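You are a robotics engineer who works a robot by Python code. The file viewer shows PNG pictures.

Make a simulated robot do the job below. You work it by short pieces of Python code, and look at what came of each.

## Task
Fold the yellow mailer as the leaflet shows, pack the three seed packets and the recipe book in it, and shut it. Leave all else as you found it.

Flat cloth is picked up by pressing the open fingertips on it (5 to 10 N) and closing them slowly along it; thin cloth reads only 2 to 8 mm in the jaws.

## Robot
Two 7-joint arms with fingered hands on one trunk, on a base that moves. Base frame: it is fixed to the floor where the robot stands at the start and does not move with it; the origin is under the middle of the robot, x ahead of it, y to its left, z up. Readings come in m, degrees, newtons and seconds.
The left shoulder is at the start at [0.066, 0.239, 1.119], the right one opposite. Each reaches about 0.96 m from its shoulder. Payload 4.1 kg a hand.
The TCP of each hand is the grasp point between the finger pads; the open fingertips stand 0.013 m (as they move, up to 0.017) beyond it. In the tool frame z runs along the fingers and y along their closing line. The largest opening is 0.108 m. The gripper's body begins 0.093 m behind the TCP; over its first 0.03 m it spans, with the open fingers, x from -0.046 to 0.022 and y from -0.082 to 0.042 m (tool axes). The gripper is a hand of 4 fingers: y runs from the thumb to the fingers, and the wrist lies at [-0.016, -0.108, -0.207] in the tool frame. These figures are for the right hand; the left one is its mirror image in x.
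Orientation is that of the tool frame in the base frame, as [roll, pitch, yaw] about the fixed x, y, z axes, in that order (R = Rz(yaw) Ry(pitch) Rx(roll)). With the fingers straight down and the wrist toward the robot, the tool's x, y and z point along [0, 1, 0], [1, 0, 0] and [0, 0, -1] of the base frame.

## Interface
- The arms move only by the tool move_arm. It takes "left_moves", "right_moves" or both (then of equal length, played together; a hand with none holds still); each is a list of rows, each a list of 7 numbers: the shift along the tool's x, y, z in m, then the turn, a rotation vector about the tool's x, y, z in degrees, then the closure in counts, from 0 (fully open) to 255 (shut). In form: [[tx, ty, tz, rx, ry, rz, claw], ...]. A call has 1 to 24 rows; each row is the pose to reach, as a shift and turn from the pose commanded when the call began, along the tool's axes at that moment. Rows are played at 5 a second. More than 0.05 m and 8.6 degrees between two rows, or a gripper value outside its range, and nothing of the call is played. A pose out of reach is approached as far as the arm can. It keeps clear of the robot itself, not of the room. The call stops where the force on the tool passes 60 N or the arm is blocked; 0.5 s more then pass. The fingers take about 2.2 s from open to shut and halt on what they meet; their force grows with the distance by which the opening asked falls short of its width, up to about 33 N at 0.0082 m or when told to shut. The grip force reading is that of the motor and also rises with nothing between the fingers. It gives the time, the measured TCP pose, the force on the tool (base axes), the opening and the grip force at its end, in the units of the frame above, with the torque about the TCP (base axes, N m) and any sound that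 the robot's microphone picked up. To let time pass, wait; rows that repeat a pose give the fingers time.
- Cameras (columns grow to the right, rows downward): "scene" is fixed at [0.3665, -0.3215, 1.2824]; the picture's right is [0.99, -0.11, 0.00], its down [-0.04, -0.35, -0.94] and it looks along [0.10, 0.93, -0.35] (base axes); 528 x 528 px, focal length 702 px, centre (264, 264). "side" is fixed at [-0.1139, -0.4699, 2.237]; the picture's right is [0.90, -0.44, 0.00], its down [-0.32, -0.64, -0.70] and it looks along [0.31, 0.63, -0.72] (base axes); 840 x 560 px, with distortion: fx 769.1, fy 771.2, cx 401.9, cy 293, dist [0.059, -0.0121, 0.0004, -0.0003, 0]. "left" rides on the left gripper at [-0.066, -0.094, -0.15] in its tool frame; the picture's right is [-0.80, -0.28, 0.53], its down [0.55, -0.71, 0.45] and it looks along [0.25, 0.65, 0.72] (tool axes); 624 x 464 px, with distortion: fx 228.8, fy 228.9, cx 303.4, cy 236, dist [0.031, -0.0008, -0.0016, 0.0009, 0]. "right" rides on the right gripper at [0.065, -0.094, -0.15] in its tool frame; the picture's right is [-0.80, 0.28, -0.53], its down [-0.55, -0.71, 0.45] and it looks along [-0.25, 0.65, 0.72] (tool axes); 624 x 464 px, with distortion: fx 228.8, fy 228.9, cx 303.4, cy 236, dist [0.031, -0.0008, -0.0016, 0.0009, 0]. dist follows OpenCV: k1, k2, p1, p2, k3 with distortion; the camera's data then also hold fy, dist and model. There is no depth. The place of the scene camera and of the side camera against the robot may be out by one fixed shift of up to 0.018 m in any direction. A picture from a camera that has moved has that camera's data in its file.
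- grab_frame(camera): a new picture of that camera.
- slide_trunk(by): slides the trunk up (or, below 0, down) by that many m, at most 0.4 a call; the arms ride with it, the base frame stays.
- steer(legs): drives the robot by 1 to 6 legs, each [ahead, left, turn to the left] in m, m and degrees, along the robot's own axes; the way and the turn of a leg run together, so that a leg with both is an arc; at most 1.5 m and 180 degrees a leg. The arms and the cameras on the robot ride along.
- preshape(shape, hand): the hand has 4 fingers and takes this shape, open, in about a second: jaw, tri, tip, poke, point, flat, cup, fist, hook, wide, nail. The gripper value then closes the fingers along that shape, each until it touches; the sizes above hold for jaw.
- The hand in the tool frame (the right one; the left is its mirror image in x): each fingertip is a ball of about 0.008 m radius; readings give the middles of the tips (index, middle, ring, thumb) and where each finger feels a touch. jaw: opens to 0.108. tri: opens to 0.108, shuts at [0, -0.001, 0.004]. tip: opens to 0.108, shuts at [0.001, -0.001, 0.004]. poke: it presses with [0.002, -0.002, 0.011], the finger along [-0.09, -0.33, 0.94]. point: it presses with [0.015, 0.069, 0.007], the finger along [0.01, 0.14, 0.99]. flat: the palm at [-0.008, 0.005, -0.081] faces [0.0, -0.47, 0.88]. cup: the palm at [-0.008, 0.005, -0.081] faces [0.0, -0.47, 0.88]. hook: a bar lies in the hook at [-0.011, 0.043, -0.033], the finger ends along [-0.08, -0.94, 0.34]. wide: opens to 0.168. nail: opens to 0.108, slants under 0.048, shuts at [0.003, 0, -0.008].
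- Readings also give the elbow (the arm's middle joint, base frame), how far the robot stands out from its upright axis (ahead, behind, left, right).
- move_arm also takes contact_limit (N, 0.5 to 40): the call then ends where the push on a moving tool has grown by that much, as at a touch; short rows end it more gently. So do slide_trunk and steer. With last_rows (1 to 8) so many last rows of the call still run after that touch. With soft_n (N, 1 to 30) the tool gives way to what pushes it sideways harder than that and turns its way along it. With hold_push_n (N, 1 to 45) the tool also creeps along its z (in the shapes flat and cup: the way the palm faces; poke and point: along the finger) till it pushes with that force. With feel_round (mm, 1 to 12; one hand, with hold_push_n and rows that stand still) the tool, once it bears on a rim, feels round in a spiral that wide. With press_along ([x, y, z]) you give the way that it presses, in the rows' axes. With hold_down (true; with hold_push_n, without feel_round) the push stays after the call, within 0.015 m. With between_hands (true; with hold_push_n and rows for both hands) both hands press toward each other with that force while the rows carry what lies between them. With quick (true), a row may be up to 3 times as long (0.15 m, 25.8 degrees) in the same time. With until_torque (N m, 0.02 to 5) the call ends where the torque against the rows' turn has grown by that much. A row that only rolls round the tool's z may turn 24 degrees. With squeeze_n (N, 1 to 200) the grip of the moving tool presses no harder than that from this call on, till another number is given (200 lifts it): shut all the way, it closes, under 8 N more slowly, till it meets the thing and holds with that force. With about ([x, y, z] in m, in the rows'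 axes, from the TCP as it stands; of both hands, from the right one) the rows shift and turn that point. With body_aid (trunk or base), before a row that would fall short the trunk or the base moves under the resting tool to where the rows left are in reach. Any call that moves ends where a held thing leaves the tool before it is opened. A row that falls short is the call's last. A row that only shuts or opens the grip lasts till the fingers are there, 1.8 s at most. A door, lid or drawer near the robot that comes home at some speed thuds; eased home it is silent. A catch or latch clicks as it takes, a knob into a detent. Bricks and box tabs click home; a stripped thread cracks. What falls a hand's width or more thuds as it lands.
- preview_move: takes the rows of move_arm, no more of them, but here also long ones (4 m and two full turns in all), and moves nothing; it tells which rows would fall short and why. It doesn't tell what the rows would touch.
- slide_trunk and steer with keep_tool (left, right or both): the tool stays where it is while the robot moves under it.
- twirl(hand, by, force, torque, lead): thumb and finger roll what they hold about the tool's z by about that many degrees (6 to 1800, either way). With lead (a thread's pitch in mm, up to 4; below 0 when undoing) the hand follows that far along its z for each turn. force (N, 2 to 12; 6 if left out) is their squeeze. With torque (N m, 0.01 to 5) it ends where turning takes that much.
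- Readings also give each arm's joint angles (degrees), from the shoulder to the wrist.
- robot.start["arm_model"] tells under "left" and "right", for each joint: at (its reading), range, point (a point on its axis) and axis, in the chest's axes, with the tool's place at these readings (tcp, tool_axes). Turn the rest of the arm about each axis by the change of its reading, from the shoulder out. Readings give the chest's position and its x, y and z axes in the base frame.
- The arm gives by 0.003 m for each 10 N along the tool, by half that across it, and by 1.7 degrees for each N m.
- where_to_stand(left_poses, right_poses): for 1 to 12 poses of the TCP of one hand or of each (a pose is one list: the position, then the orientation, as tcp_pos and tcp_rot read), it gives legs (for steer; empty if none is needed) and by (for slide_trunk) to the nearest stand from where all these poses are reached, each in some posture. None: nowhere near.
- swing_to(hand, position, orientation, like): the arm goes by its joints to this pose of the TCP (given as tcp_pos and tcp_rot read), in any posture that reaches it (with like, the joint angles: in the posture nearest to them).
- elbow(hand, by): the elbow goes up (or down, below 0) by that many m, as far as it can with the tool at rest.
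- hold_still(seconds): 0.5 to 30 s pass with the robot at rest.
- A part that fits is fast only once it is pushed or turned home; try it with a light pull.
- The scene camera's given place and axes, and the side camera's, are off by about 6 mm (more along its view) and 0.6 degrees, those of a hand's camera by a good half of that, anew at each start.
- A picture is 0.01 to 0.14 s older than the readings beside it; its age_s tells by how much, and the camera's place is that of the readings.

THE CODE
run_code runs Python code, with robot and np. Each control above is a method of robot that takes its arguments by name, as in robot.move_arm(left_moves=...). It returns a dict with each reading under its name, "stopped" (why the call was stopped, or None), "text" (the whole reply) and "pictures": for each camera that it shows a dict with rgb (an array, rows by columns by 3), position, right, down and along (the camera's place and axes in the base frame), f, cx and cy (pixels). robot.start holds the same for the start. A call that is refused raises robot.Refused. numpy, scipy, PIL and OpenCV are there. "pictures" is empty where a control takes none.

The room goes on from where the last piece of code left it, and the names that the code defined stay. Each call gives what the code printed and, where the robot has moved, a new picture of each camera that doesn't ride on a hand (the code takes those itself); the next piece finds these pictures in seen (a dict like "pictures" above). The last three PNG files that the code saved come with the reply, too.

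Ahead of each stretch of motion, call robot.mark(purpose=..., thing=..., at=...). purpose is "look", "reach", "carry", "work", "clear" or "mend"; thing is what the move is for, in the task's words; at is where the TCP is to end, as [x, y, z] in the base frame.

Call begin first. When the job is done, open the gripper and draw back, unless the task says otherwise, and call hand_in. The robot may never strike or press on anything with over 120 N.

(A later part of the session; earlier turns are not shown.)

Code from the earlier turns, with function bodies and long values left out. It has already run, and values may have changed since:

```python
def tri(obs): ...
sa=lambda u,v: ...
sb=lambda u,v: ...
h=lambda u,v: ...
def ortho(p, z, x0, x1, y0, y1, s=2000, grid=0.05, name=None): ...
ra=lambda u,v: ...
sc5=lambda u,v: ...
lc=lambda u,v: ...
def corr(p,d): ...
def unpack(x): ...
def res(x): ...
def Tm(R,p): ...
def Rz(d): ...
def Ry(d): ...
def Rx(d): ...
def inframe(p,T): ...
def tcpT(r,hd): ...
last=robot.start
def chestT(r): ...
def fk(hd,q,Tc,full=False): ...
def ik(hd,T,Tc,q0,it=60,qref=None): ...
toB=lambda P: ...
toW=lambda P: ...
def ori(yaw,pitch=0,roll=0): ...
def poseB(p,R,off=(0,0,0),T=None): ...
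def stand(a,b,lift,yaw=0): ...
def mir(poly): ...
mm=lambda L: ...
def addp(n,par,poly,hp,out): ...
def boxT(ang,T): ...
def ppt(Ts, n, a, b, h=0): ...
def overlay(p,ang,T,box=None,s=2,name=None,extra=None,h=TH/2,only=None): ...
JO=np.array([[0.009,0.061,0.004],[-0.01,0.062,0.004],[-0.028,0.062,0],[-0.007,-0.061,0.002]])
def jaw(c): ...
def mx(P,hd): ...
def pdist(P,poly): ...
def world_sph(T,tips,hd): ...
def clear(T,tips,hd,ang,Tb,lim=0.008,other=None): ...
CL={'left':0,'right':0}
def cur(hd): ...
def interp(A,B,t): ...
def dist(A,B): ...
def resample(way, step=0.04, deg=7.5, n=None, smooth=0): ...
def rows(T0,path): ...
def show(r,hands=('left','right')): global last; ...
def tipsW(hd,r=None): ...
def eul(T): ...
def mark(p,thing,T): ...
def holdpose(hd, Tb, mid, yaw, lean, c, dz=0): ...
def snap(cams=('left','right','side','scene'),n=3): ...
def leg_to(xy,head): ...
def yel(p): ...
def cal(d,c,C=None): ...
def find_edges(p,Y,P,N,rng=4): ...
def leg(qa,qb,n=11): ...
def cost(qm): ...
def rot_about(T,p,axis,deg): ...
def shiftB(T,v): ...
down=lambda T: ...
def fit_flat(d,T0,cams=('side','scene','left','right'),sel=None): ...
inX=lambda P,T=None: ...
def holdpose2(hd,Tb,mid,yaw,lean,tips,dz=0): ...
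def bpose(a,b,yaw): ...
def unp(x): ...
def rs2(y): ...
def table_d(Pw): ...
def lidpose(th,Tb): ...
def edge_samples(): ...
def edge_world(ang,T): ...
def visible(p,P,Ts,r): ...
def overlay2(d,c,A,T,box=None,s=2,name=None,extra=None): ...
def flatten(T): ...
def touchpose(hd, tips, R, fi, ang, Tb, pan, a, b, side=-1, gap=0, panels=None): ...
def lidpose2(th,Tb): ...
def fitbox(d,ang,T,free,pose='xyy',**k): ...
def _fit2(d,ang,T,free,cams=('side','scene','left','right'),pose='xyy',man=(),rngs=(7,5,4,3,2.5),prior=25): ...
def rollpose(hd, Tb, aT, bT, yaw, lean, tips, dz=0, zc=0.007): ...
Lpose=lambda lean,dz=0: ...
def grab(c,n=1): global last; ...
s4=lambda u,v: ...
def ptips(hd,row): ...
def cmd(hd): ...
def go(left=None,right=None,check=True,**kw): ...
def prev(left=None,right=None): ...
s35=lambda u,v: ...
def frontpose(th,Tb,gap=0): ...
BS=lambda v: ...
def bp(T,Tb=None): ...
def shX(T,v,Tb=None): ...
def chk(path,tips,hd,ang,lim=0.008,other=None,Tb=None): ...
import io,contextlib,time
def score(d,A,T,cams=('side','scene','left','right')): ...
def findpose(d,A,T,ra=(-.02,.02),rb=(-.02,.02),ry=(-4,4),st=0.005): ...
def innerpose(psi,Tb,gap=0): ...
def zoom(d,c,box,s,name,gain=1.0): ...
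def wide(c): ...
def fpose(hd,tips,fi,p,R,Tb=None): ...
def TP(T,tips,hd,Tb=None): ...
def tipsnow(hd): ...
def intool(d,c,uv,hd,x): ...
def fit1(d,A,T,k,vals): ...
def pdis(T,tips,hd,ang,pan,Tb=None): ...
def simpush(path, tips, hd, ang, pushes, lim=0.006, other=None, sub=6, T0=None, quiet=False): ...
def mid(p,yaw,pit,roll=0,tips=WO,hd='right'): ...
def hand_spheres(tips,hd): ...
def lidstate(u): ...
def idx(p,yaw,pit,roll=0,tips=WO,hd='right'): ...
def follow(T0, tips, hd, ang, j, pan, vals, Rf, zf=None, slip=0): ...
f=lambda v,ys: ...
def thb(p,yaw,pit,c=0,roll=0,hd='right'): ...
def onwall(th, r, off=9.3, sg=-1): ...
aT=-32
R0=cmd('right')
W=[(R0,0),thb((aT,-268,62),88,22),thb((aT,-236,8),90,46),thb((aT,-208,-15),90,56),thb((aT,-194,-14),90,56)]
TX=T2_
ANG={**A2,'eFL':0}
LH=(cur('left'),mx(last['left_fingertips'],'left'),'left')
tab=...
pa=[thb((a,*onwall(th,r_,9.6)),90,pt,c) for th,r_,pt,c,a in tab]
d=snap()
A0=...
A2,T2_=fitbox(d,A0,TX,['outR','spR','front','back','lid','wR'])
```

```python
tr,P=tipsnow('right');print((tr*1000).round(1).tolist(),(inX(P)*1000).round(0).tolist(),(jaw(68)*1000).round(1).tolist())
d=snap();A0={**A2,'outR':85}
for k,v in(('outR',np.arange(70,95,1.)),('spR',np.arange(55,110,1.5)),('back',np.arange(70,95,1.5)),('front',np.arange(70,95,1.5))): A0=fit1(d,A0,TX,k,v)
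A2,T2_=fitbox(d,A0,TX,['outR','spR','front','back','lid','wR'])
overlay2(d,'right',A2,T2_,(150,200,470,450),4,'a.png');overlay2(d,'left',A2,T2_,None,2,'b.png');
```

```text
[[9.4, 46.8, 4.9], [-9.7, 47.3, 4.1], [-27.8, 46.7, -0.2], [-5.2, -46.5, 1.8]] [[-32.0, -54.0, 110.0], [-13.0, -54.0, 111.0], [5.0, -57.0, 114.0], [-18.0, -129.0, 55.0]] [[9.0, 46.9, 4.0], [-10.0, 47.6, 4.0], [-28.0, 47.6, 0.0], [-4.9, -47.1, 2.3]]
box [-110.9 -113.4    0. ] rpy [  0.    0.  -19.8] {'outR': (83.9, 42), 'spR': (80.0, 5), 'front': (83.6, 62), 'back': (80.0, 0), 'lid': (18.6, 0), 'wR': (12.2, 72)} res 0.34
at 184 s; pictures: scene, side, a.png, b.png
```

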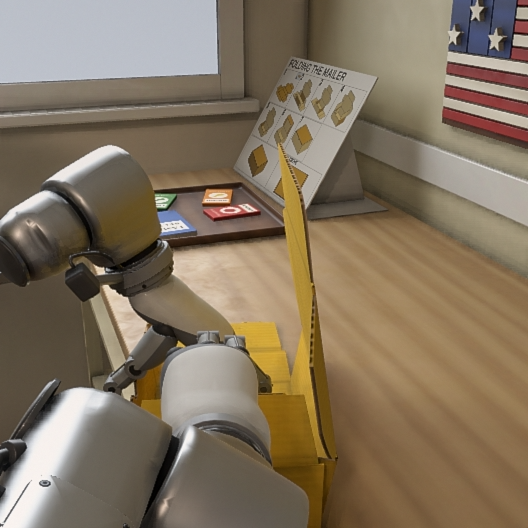

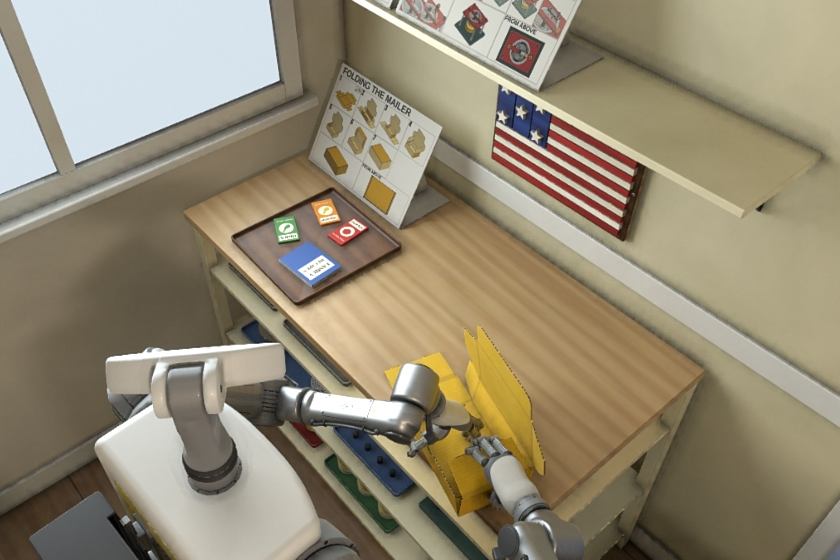

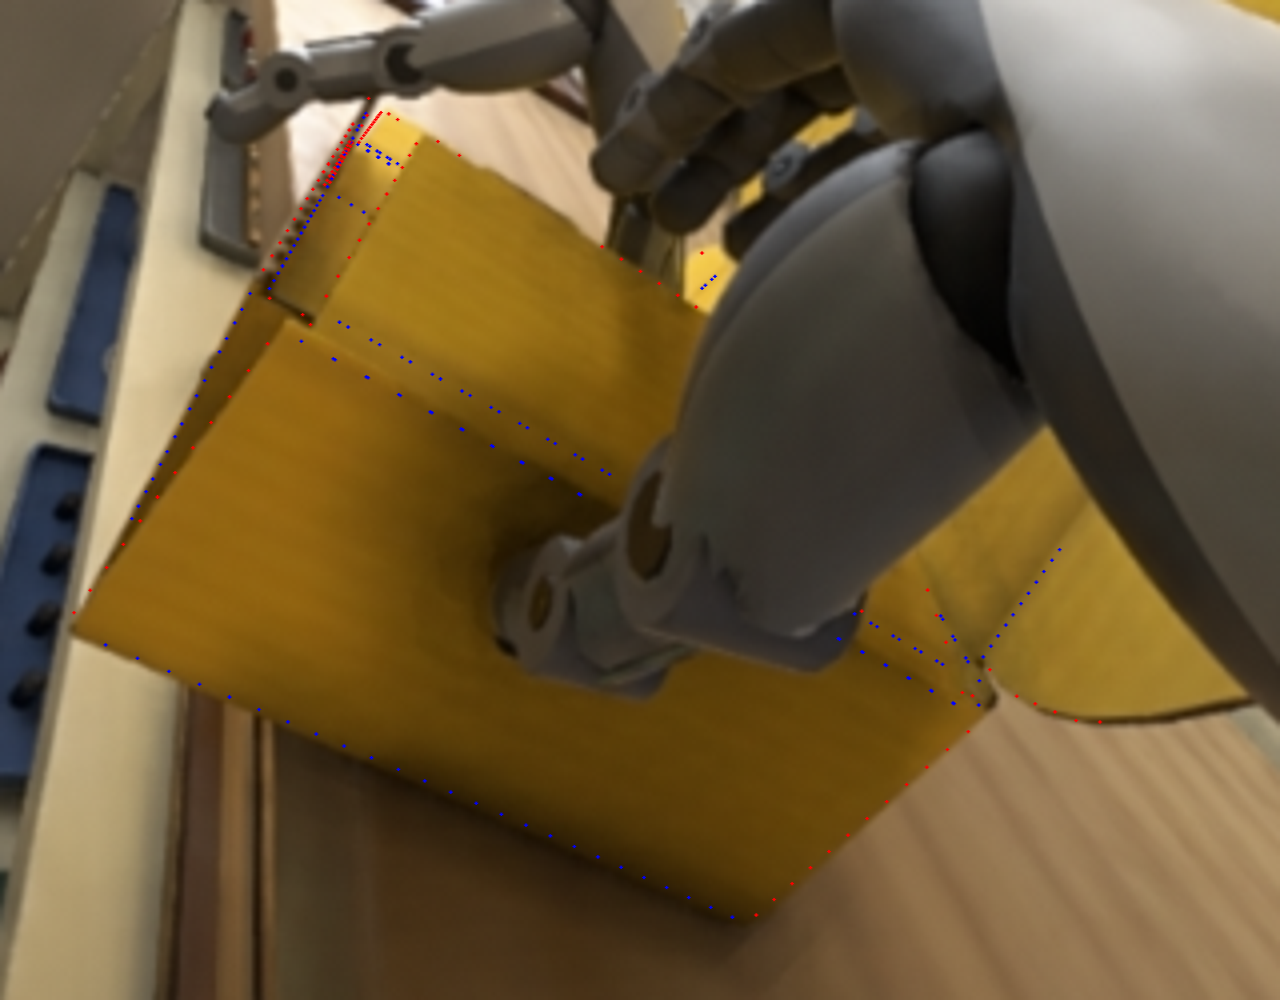

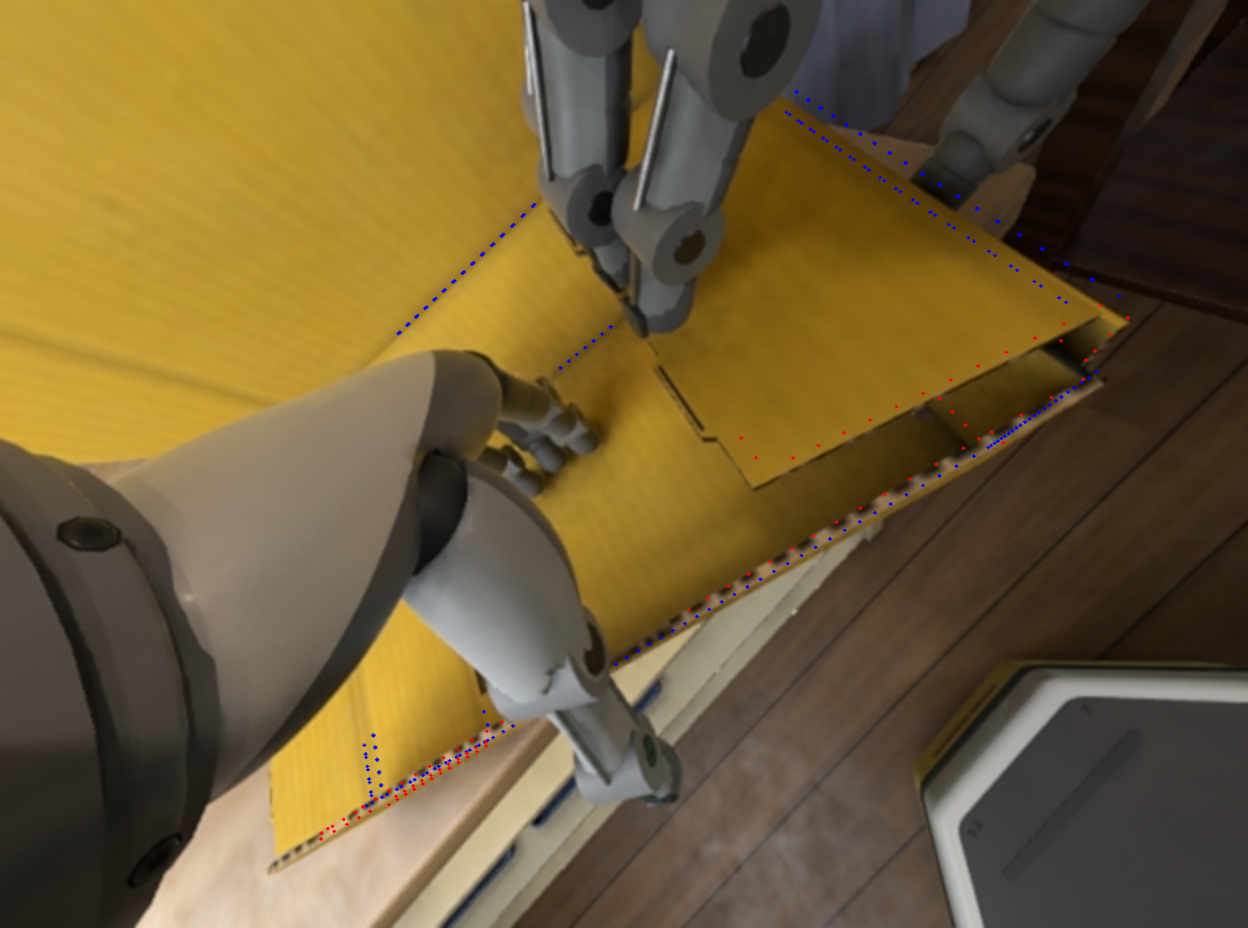

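```python
TX=T2_;ANG={**A2,'eFL':0,'outR':88,'eFR':89,'eBR':89,'spR':80,'inR':3};LH=(cur('left'),mx(last['left_fingertips'],'left'),'left');R0=cmd('right')
print(TP(R0,jaw(68),'right'))
tab=[(75,37.5,55),(82,37,55),(89,36,55),(96,35,55),(103,34,55),(110,33,55),(117,31.5,55),(124,30,55),(131,27,55),(137,23,54),(142,18,53),(147,13,52),(152,8,50.5),(157,3,49),(162,-1,47.5),(166,-4,46),(166,-4,46),(166,-4,46)]
pa=[thb((-18,-127.8,z),90,pt,c) for c,pt,z in tab]
A_=simpush(pa,jaw,'right',{**ANG,'spR':88,'inR':-5},{'inR':('inR',1)},0.006,LH,T0=None)
prev(right=pa)
```

```text
[[-32.0, -54.0, 111.0], [-13.0, -53.0, 112.0], [5.0, -56.0, 115.0], [-19.0, -129.0, 55.0]]
0 [-13.0, -54.0, 110.0] {'inR': -5} {} {'eFR': 'th3:3', 'outR': 'th3:-1'}
1 [-12.0, -56.0, 107.0] {'inR': -5} {} {'eFR': 'th3:3', 'outR': 'th3:-1'}
2 [-12.0, -57.0, 104.0] {'inR': -5} {} {'eFR': 'th3:3', 'outR': 'th3:-1'}
3 [-12.0, -59.0, 101.0] {'inR': -5} {} {'eFR': 'th3:3', 'outR': 'th3:-1'}
4 [-12.0, -60.0, 99.0] {'inR': -5} {} {'eFR': 'th3:3', 'outR': 'th3:-1'}
5 [-12.0, -62.0, 96.0] {'inR': -5} {} {'eFR': 'th3:3', 'outR': 'th3:-1', 'inR': 'idxT:5'}
6 [-11.0, -64.0, 93.0] {'inR': -5} {} {'eFR': 'th3:3', 'outR': 'th3:-1', 'inR': 'idxT:3'}
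7 [-11.0, -65.0, 89.0] {'inR': -4} {'inR': ('idxT', [30, 249])} {'eFR': 'th3:3', 'outR': 'th3:-1'}
8 [-11.0, -66.0, 85.0] {'inR': 1} {'inR': ('idxT', [30, 247])} {'eFR': 'th3:3', 'outR': 'th3:-1'}
9 [-11.0, -66.0, 78.0] {'inR': 9} {'inR': ('idxT', [30, 245])} {'eFR': 'th3:3', 'outR': 'th3:-1'}
10 [-11.0, -67.0, 71.0] {'inR': 18} {'inR': ('idxT', [30, 245])} {'eFR': 'th3:3', 'outR': 'th3:-1'}
11 [-10.0, -67.0, 65.0] {'inR': 26} {'inR': ('idxT', [29, 245])} {'eFR': 'th3:3', 'outR': 'th3:-1'}
12 [-10.0, -68.0, 57.0] {'inR': 35} {'inR': ('idxT', [29, 245])} {'eFR': 'th3:3', 'outR': 'th3:-1', 'other': 'mid1-palm:30'}
13 [-10.0, -70.0, 51.0] {'inR': 43} {'inR': ('idxT', [29, 247])} {'eFR': 'th3:3', 'outR': 'th3:-1', 'other': 'mid1-idx1:27'}
14 [-10.0, -72.0, 45.0] {'inR': 49} {'inR': ('idxT', [29, 248])} {'eFR': 'th3:3', 'outR': 'th3:-1', 'spR': 'th2:5', 'other': 'mid1-idx1:27'}
15 [-10.0, -74.0, 41.0] {'inR': 54} {'inR': ('idxT', [29, 249])} {'eFR': 'th3:3', 'outR': 'th3:-1', 'spR': 'th2:4', 'other': 'rng1-idx1:27'}
16 [-10.0, -74.0, 41.0] {'inR': 54} {} {'eFR': 'th3:3', 'outR': 'th3:-1', 'spR': 'th2:4', 'inR': 'idxT:0', 'other': 'rng1-idx1:27'}
17 [-10.0, -74.0, 41.0] {'inR': 54} {} {'eFR': 'th3:3', 'outR': 'th3:-1', 'spR': 'th2:4', 'inR': 'idxT:0', 'other': 'rng1-idx1:27'}
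every row is in reach
at 184 s; pictures: scene, side
```

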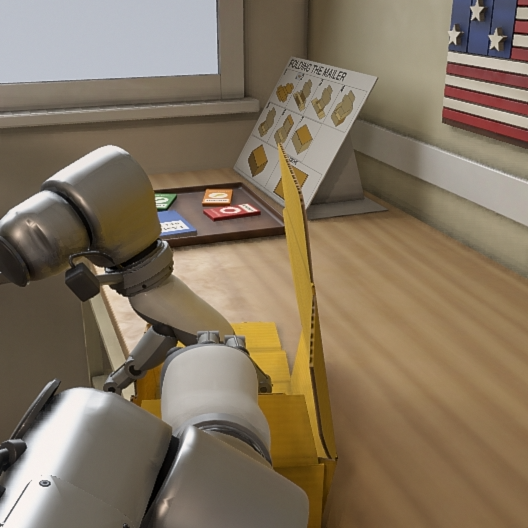

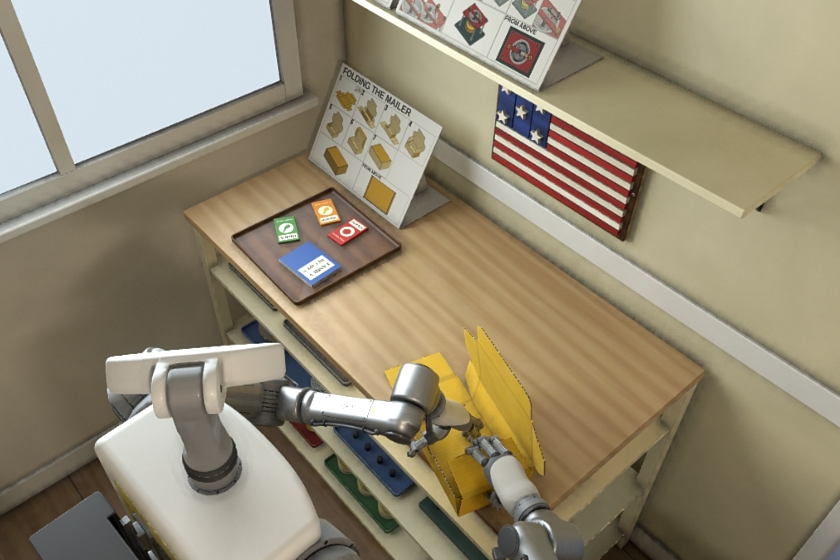

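```python
mark('work','mailer: roll the right inner wall down',pa[-1][0])
r=go(right=pa,contact_limit=12)
print(last['right_fingertips'],inX(tipsW('right'))*1000);print(last['text'].split('\n')[-3:])
time.sleep(1.0)
d=snap();A0={**ANG,'spR':100,'inR':35}
for k,v in(('outR',np.arange(70,95,1.)),('inR',np.arange(0,85,2.)),('back',np.arange(70,95,1.5)),('front',np.arange(70,95,1.5))): A0=fit1(d,A0,TX,k,v)
A2,T2_=fitbox(d,A0,TX,['outR','inR','front','back','lid','wR'])
overlay2(d,'right',A2,T2_,None,2,'a.png');overlay2(d,'left',A2,T2_,None,2,'b.png');
```

```text
t 187.4 stopped: stopped in row 14 (left hand): the held thing left the tool; the commanded pose is now the measured one {'left_still pressing with': 21, "right joints allow a turn about the tool's z of": [90.0, -210.0], 'stops so far': '1, the hardest at 62 N', 'stopped in row 14 (left hand)': 'the held thing left the tool; the commanded pose is now the measured one'}
  left B [-149.   -81.4   22. ] F [-1.1  0.5 19.2] M [-0.3  -1.31  0.07] w 0.1298 g 0.1 q [ 31  18 -50 114  21 -98  45] elb [-0.37  0.21  0.12] {'left_touch': [None, [0.0085, 0.0731, 0.006], None, None]}
  right B [-163.4 -201.9   61.1] F [-1.7 -1.8  1.1] M [-0.01 -0.01 -0.05] w 0.0396 g 5.2 q [ 36  56 -57 127  57 -43   1] elb [-0.39 -0.62  0.26] {'right_touch': [[0.0105, 0.0236, 0.0108], None, None, [-0.0019, -0.019, 0.0042]]}
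[[0.0088, 0.026, 0.004], [-0.0093, 0.0277, 0.0029], [-0.0274, 0.0246, -0.0003], [-0.0022, -0.0259, 0.0033]] [[ -28.30547996  -74.78138829   61.86767306]
 [ -10.20921156  -73.3230283    63.31965655]
 [   7.87860421  -76.96489629   65.97064093]
 [ -17.31806697 -125.964322     53.2256795 ]]
['chest axes: [[0.9543, 0.2987, -0.0011], [-0.2987, 0.9543, 0.0015], [0.0015, -0.0011, 1.0]]', 'stops so far: 1, the hardest at 62 N', 'stopped in row 14 (left hand): the held thing left the tool; the commanded pose is now the measured one']
box [-111.6 -114.2    0. ] rpy [  0.    0.  -19.6] {'outR': (90.3, 47), 'inR': (20.1, 40), 'front': (85.9, 61), 'back': (87.5, 0), 'lid': (19.3, 0), 'wR': (14.2, 22)} res 0.58
at 187 s; pictures: scene, side, a.png, b.png
```

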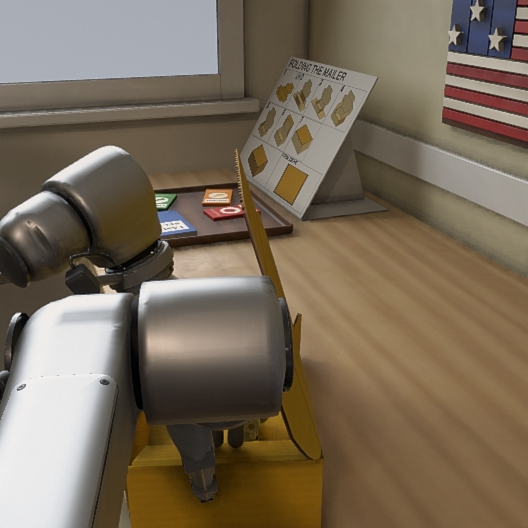

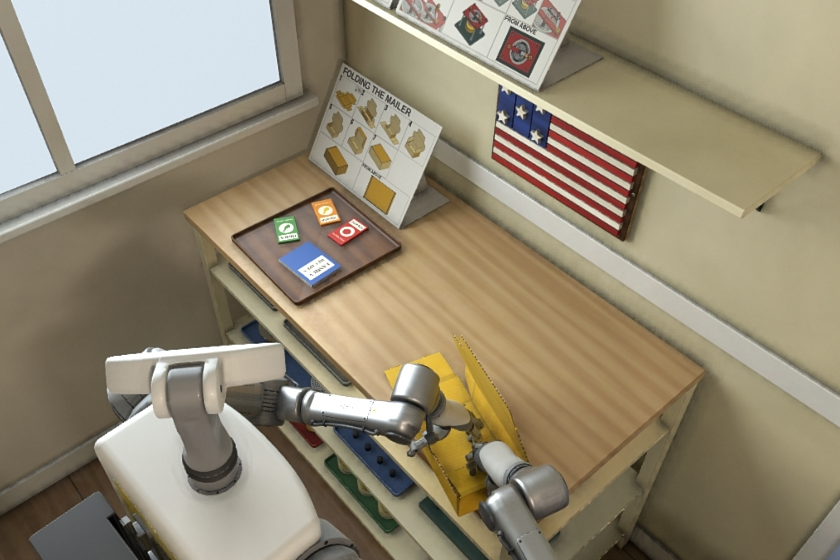

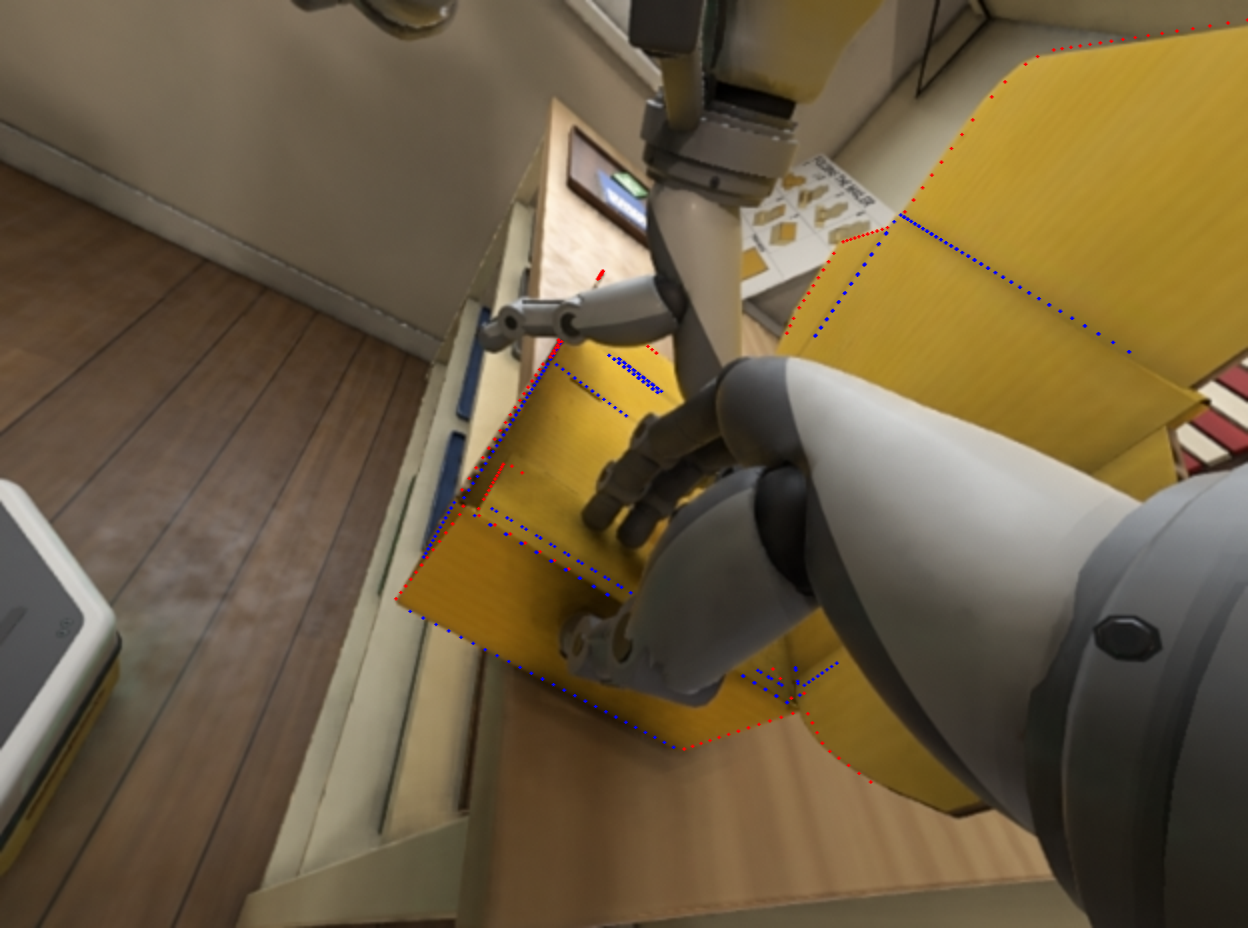

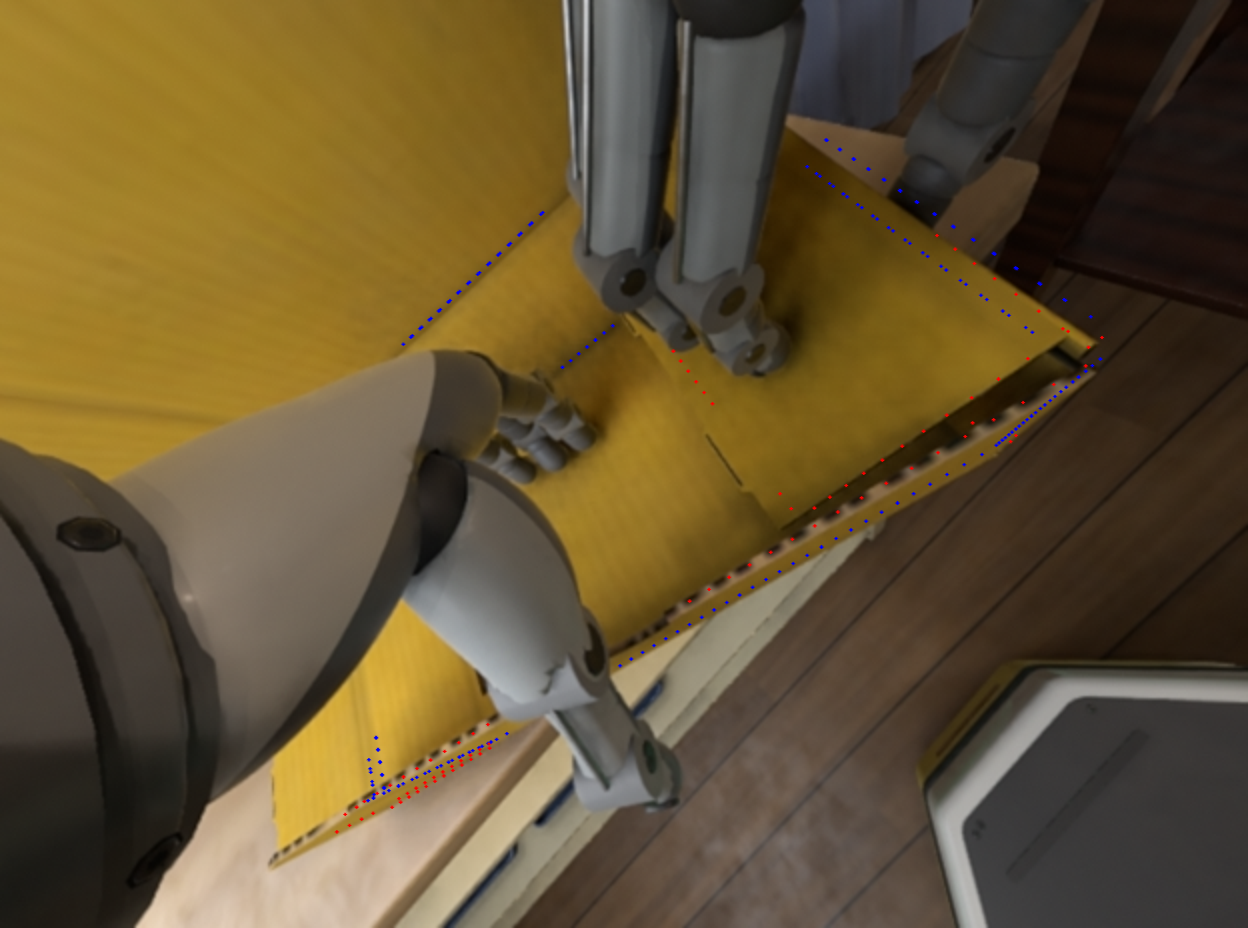

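```python
CL['right']=157;R0=cmd('right');print(bp(R0),TP(R0,jaw(160),'right'))
tab=[(162,5,51.5),(165,1,49.5),(168,-3,47.5),(172,-6,45.5),(177,-8.5,43.5),(183,-10,41.5),(189,-10.5,39.5),(195,-10.5,37.5),(201,-10,36),(205,-9.5,35),(205,-9.5,35),(205,-9.5,35)]
pa=[thb((-18,-127,z),90,pt,c) for c,pt,z in tab]
A_=simpush(pa,jaw,'right',{**ANG,'outR':90,'spR':100,'inR':20,'back':87.5,'front':87},{'inR':('inR',1)},0.006,LH,T0=None)
mark('work','mailer: roll the right inner wall down',pa[-1][0])
r=go(right=pa,contact_limit=14)
print(last['right_fingertips'],inX(tipsW('right'))*1000);print(last['text'].split('\n')[-3:])
time.sleep(1.0)
d=snap();A0={**ANG,'spR':100,'inR':65,'outR':90,'back':87.5,'front':87}
for k,v in(('outR',np.arange(70,95,1.)),('inR',np.arange(30,85,2.))): A0=fit1(d,A0,TX,k,v)
A2,T2_=fitbox(d,A0,TX,['outR','inR','front','back','lid','wR'])
overlay2(d,'right',A2,T2_,None,2,'a.png');overlay2(d,'left',A2,T2_,None,2,'b.png');
```

```text
([-20.0, -99.0, 61.0], 'yaw/pitch/roll', [90.0, 11.0, -0.0]) [[-29.0, -71.0, 62.0], [-10.0, -71.0, 62.0], [8.0, -72.0, 66.0], [-18.0, -127.0, 53.0]]
0 [-10.0, -71.0, 55.0] {'inR': 25} {'inR': ('idxT', [29, 241])} {'eFR': 'th3:2', 'outR': 'th3:-0', 'wR': 'flange:1', 'other': 'mid1-palm:30'}
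1 [-10.0, -73.0, 49.0] {'inR': 32} {'inR': ('idxT', [29, 242])} {'eFR': 'th3:2', 'outR': 'th3:-0', 'wR': 'flange:1', 'other': 'mid1-idx1:28'}
2 [-10.0, -74.0, 43.0] {'inR': 39} {'inR': ('idxT', [29, 244])} {'eFR': 'th3:2', 'outR': 'th3:-0', 'spR': 'th2:6', 'wR': 'flange:2', 'other': 'rng1-idx1:27'}
3 [-10.0, -76.0, 39.0] {'inR': 44} {'inR': ('idxT', [29, 245])} {'eFR': 'th3:2', 'outR': 'th3:-0', 'spR': 'th2:5', 'wR': 'flange:2', 'other': 'rng1-idx1:27'}
4 [-9.0, -78.0, 35.0] {'inR': 49} {'inR': ('idxT', [28, 246])} {'eFR': 'th3:2', 'outR': 'th3:-0', 'spR': 'th2:3', 'wR': 'flange:2', 'other': 'rng1-idx1:27'}
5 [-9.0, -81.0, 32.0] {'inR': 54} {'inR': ('idxT', [28, 247])} {'eFR': 'th3:2', 'outR': 'th3:-0', 'spR': 'th2:3', 'wR': 'flange:2', 'other': 'rng1-idx1:28'}
6 [-9.0, -84.0, 30.0] {'inR': 58} {'inR': ('idxT', [28, 247])} {'eFR': 'th3:2', 'outR': 'th3:-0', 'spR': 'th2:2', 'wR': 'flange:1'}
7 [-9.0, -86.0, 29.0] {'inR': 61} {'inR': ('idxT', [28, 247])} {'eFR': 'th3:2', 'outR': 'th3:-0', 'spR': 'th2:2', 'wR': 'flange:1'}
8 [-9.0, -88.0, 28.0] {'inR': 64} {'inR': ('idxT', [28, 247])} {'eFR': 'th3:2', 'outR': 'th3:-0', 'spR': 'th2:3', 'wR': 'flange:0'}
9 [-9.0, -90.0, 28.0] {'inR': 66} {'inR': ('idxT', [28, 246])} {'eFR': 'th3:2', 'outR': 'th3:-0', 'spR': 'th2:4', 'wR': 'flange:-0'}
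10 [-9.0, -90.0, 28.0] {'inR': 66} {} {'eFR': 'th3:2', 'outR': 'th3:-0', 'spR': 'th2:4', 'inR': 'idxT:1', 'wR': 'flange:-0'}
11 [-9.0, -90.0, 28.0] {'inR': 66} {} {'eFR': 'th3:2', 'outR': 'th3:-0', 'spR': 'th2:4', 'inR': 'idxT:1', 'wR': 'flange:-0'}
t 190.3 stopped: None {'left_mean force': [-3.12, 0.17, 21.83], 'left_still pressing with': 21, 'right_mean force': [-0.66, -0.06, 10.67], "right joints allow a turn about the tool's z of": [70.0, -130.0], 'stops so far': '1, the hardest at 62 N'}
  left B [-149.6  -80.    23. ] F [-3.2  1.6 21.3] M [-0.36 -1.41  0.01] w 0.1268 g 0.0 q [ 31  18 -50 114  20 -98  45] elb [-0.37  0.21  0.12] {'left_touch': [None, [0.0091, 0.0744, 0.0078], None, None]}
  right B [-164.5 -207.1   38.3] F [-0.7  0.7 10. ] M [ 0.08 -0.   -0.04] w 0.0244 g 16.3 q [ 46  50 -64 123  58 -63   8] elb [-0.34 -0.58  0.27] {'right_touch': [[0.0086, 0.0124, 0.0059], [-0.0071, 0.015, 0.0089], [-0.0278, 0.0109, 0.0035], [0.0002, -0.011, 0.001]]}
[[0.009, 0.0168, 0.0047], [-0.0095, 0.0191, 0.0036], [-0.0271, 0.0161, -0.0002], [0.0003, -0.0175, 0.0024]] [[ -27.75946011  -90.556057     30.89947069]
 [  -9.25999137  -88.12152522   31.66934811]
 [   8.32313343  -90.46791356   35.97378583]
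 [ -19.11518284 -124.01328793   38.85938081]]
['chest position: [-0.144, 0.0877, 1.2681]', 'chest axes: [[0.9544, 0.2987, -0.0001], [-0.2987, 0.9544, 0.0003], [0.0002, -0.0003, 1.0]]', 'stops so far: 1, the hardest at 62 N']
box [-111.2 -112.4    0. ] rpy [  0.    0.  -19.7] {'outR': (90.3, 50), 'inR': (59.3, 18), 'front': (86.1, 59), 'back': (89.2, 0), 'lid': (17.6, 0), 'wR': (-6.1, 15)} res 0.43
at 190 s; pictures: scene, side, a.png, b.png
```

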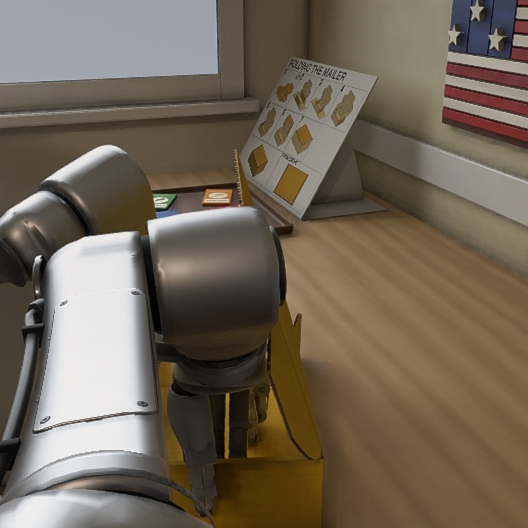

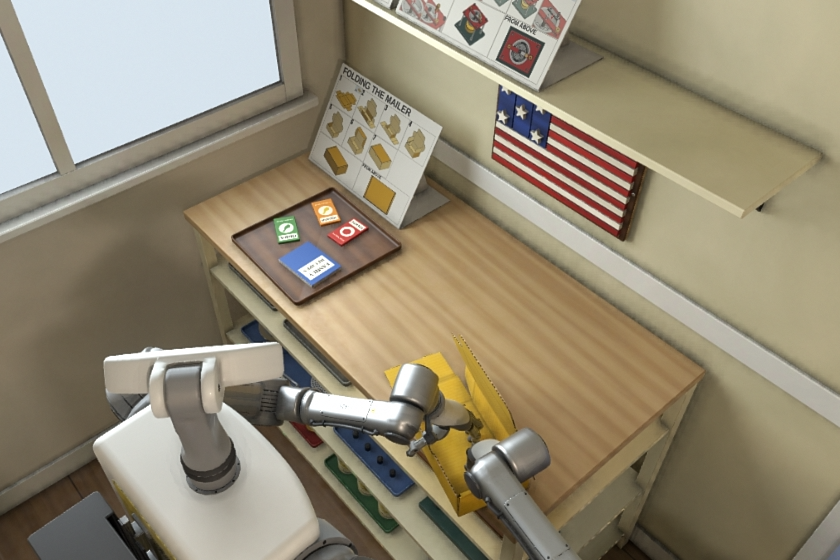

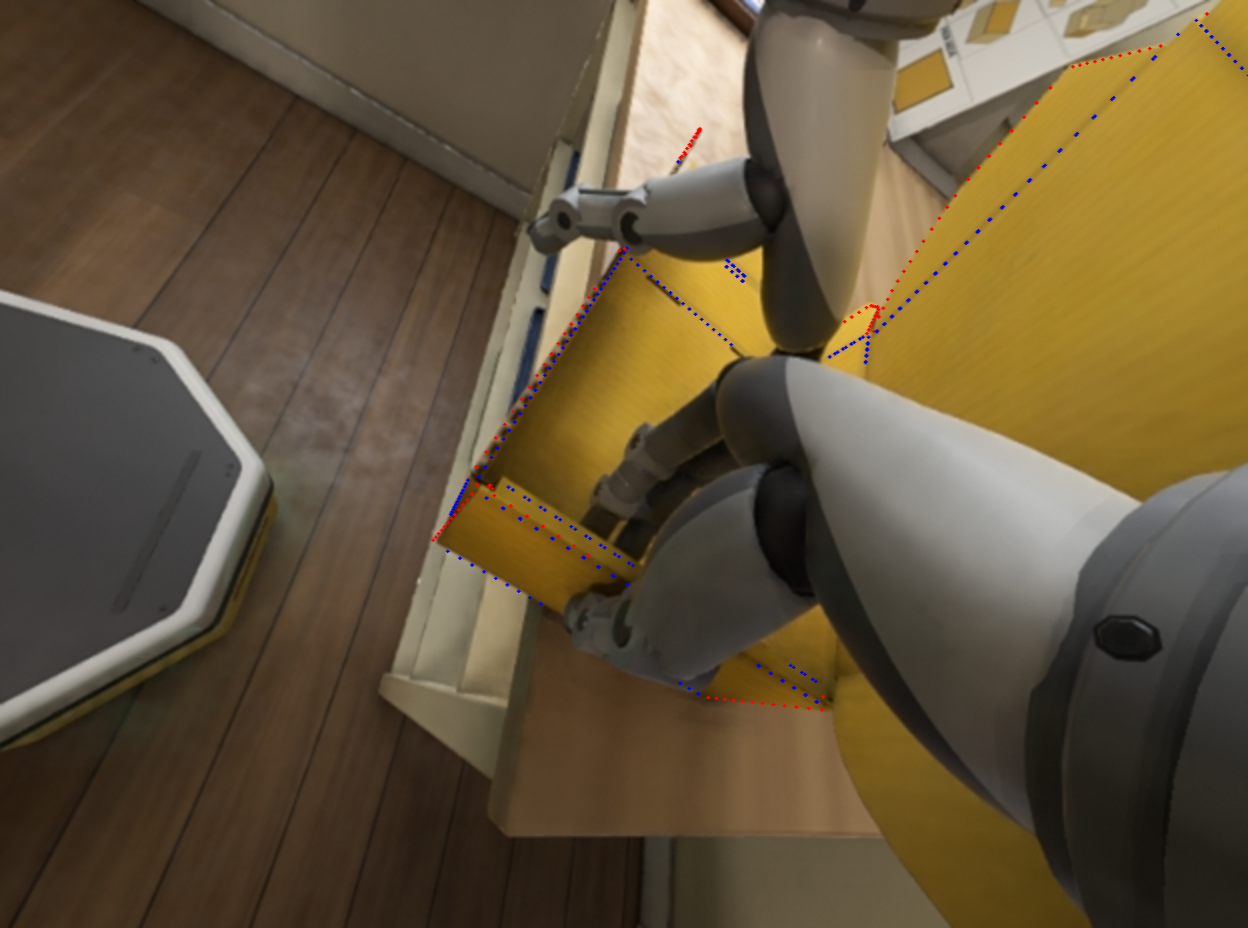

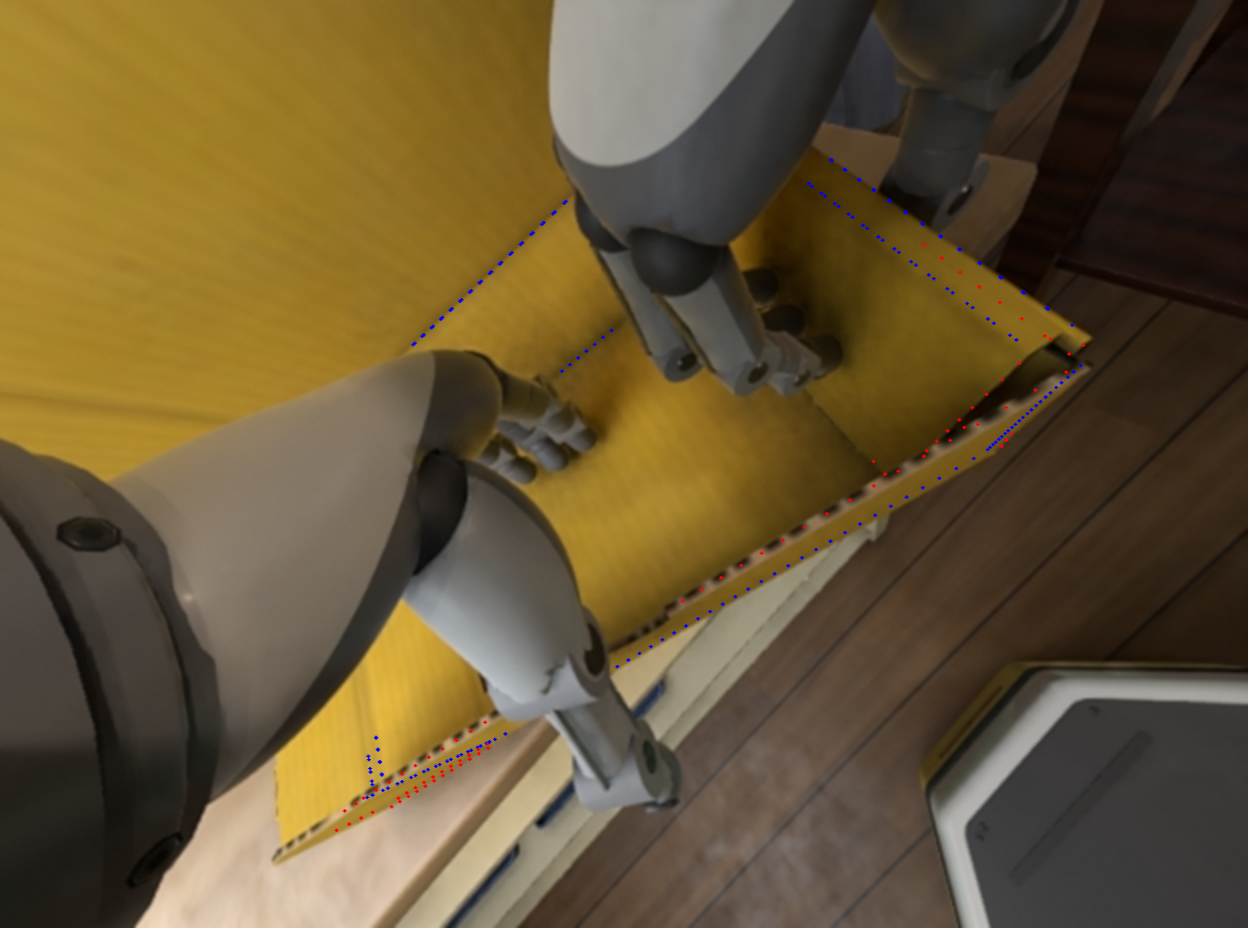

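```python
R0=cmd('right');print(bp(R0),bp(cur('right')))
pa=[(shX(R0,[0,-b/1000,z/1000]),c) for c,b,z in((210,0,2),(216,.6,3.5),(222,1.6,4.2),(229,2.8,4.5),(236,3.8,4.5),(245,4.4,4.5),(255,4.6,4.5),(255,4.6,4.5),(255,4.6,4.5))]
mark('work','mailer: press the right inner wall out against the ears',pa[-1][0])
r=go(right=pa)
print(last['right_fingertips'],inX(tipsW('right'))*1000);print(last['text'].split('\n')[-3:])
time.sleep(1.0)
d=snap();A0={**A2,'spR':100,'inR':76}
A2,T2_=fitbox(d,A0,TX,['outR','inR','front','back','lid','wR'])
zoom(d,'left',(330,40,570,280),5,'a.png');overlay2(d,'right',A2,T2_,None,2,'b.png');
```

```text
([-19.0, -108.0, 34.0], 'yaw/pitch/roll', [90.0, -10.0, 0.0]) ([-19.0, -106.0, 38.0], 'yaw/pitch/roll', [90.0, -9.0, -0.0])
t 192.7 stopped: None {'left_mean force': [-3.86, -0.74, 21.72], 'left_still pressing with': 21, 'right_mean force': [0.78, 5.32, 1.09], "right joints allow a turn about the tool's z of": [70.0, -140.0], 'stops so far': '1, the hardest at 62 N'}
  left B [-149.5  -80.2   23. ] F [-3.1  0.2 21.4] M [-0.31 -1.41 -0.04] w 0.1268 g 0.0 q [ 31  18 -50 114  20 -98  45] elb [-0.37  0.21  0.12] {'left_touch': [None, [0.0084, 0.0742, 0.0072], None, None]}
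  right B [-166.1 -210.1   38.6] F [2.9 5.3 0.7] M [ 0.22 -0.04  0.06] w 0.0208 g 32.5 q [ 45  51 -64 124  58 -62   8] elb [-0.34 -0.58  0.27] {'right_touch': [[0.0078, 0.0135, 0.0053], [-0.0067, 0.016, 0.0097], [-0.0291, 0.0109, 0.0023], [0.0003, -0.0099, 0.0007]]}
[[0.0078, 0.0174, 0.0041], [-0.0095, 0.0191, 0.0036], [-0.0281, 0.0165, 0.0004], [-0.0001, -0.0147, 0.0014]] [[ -27.09642874  -93.26819829   31.83883655]
 [  -9.8011545   -91.46460837   32.06367473]
 [   8.80425027  -93.47640744   35.63460989]
 [ -19.11346983 -124.51607825   39.58172778]]
['chest position: [-0.1422, 0.089, 1.2681]', 'chest axes: [[0.9544, 0.2986, -0.0012], [-0.2986, 0.9544, 0.0], [0.0011, 0.0003, 1.0]]', 'stops so far: 1, the hardest at 62 N']
box [-111.9 -115.4    0. ] rpy [  0.    0.  -19.7] {'outR': (90.7, 46), 'inR': (62.9, 15), 'front': (85.7, 59), 'back': (89.6, 0), 'lid': (17.4, 0), 'wR': (-6.2, 14)} res 0.45
at 193 s; pictures: scene, side, a.png, b.png
```

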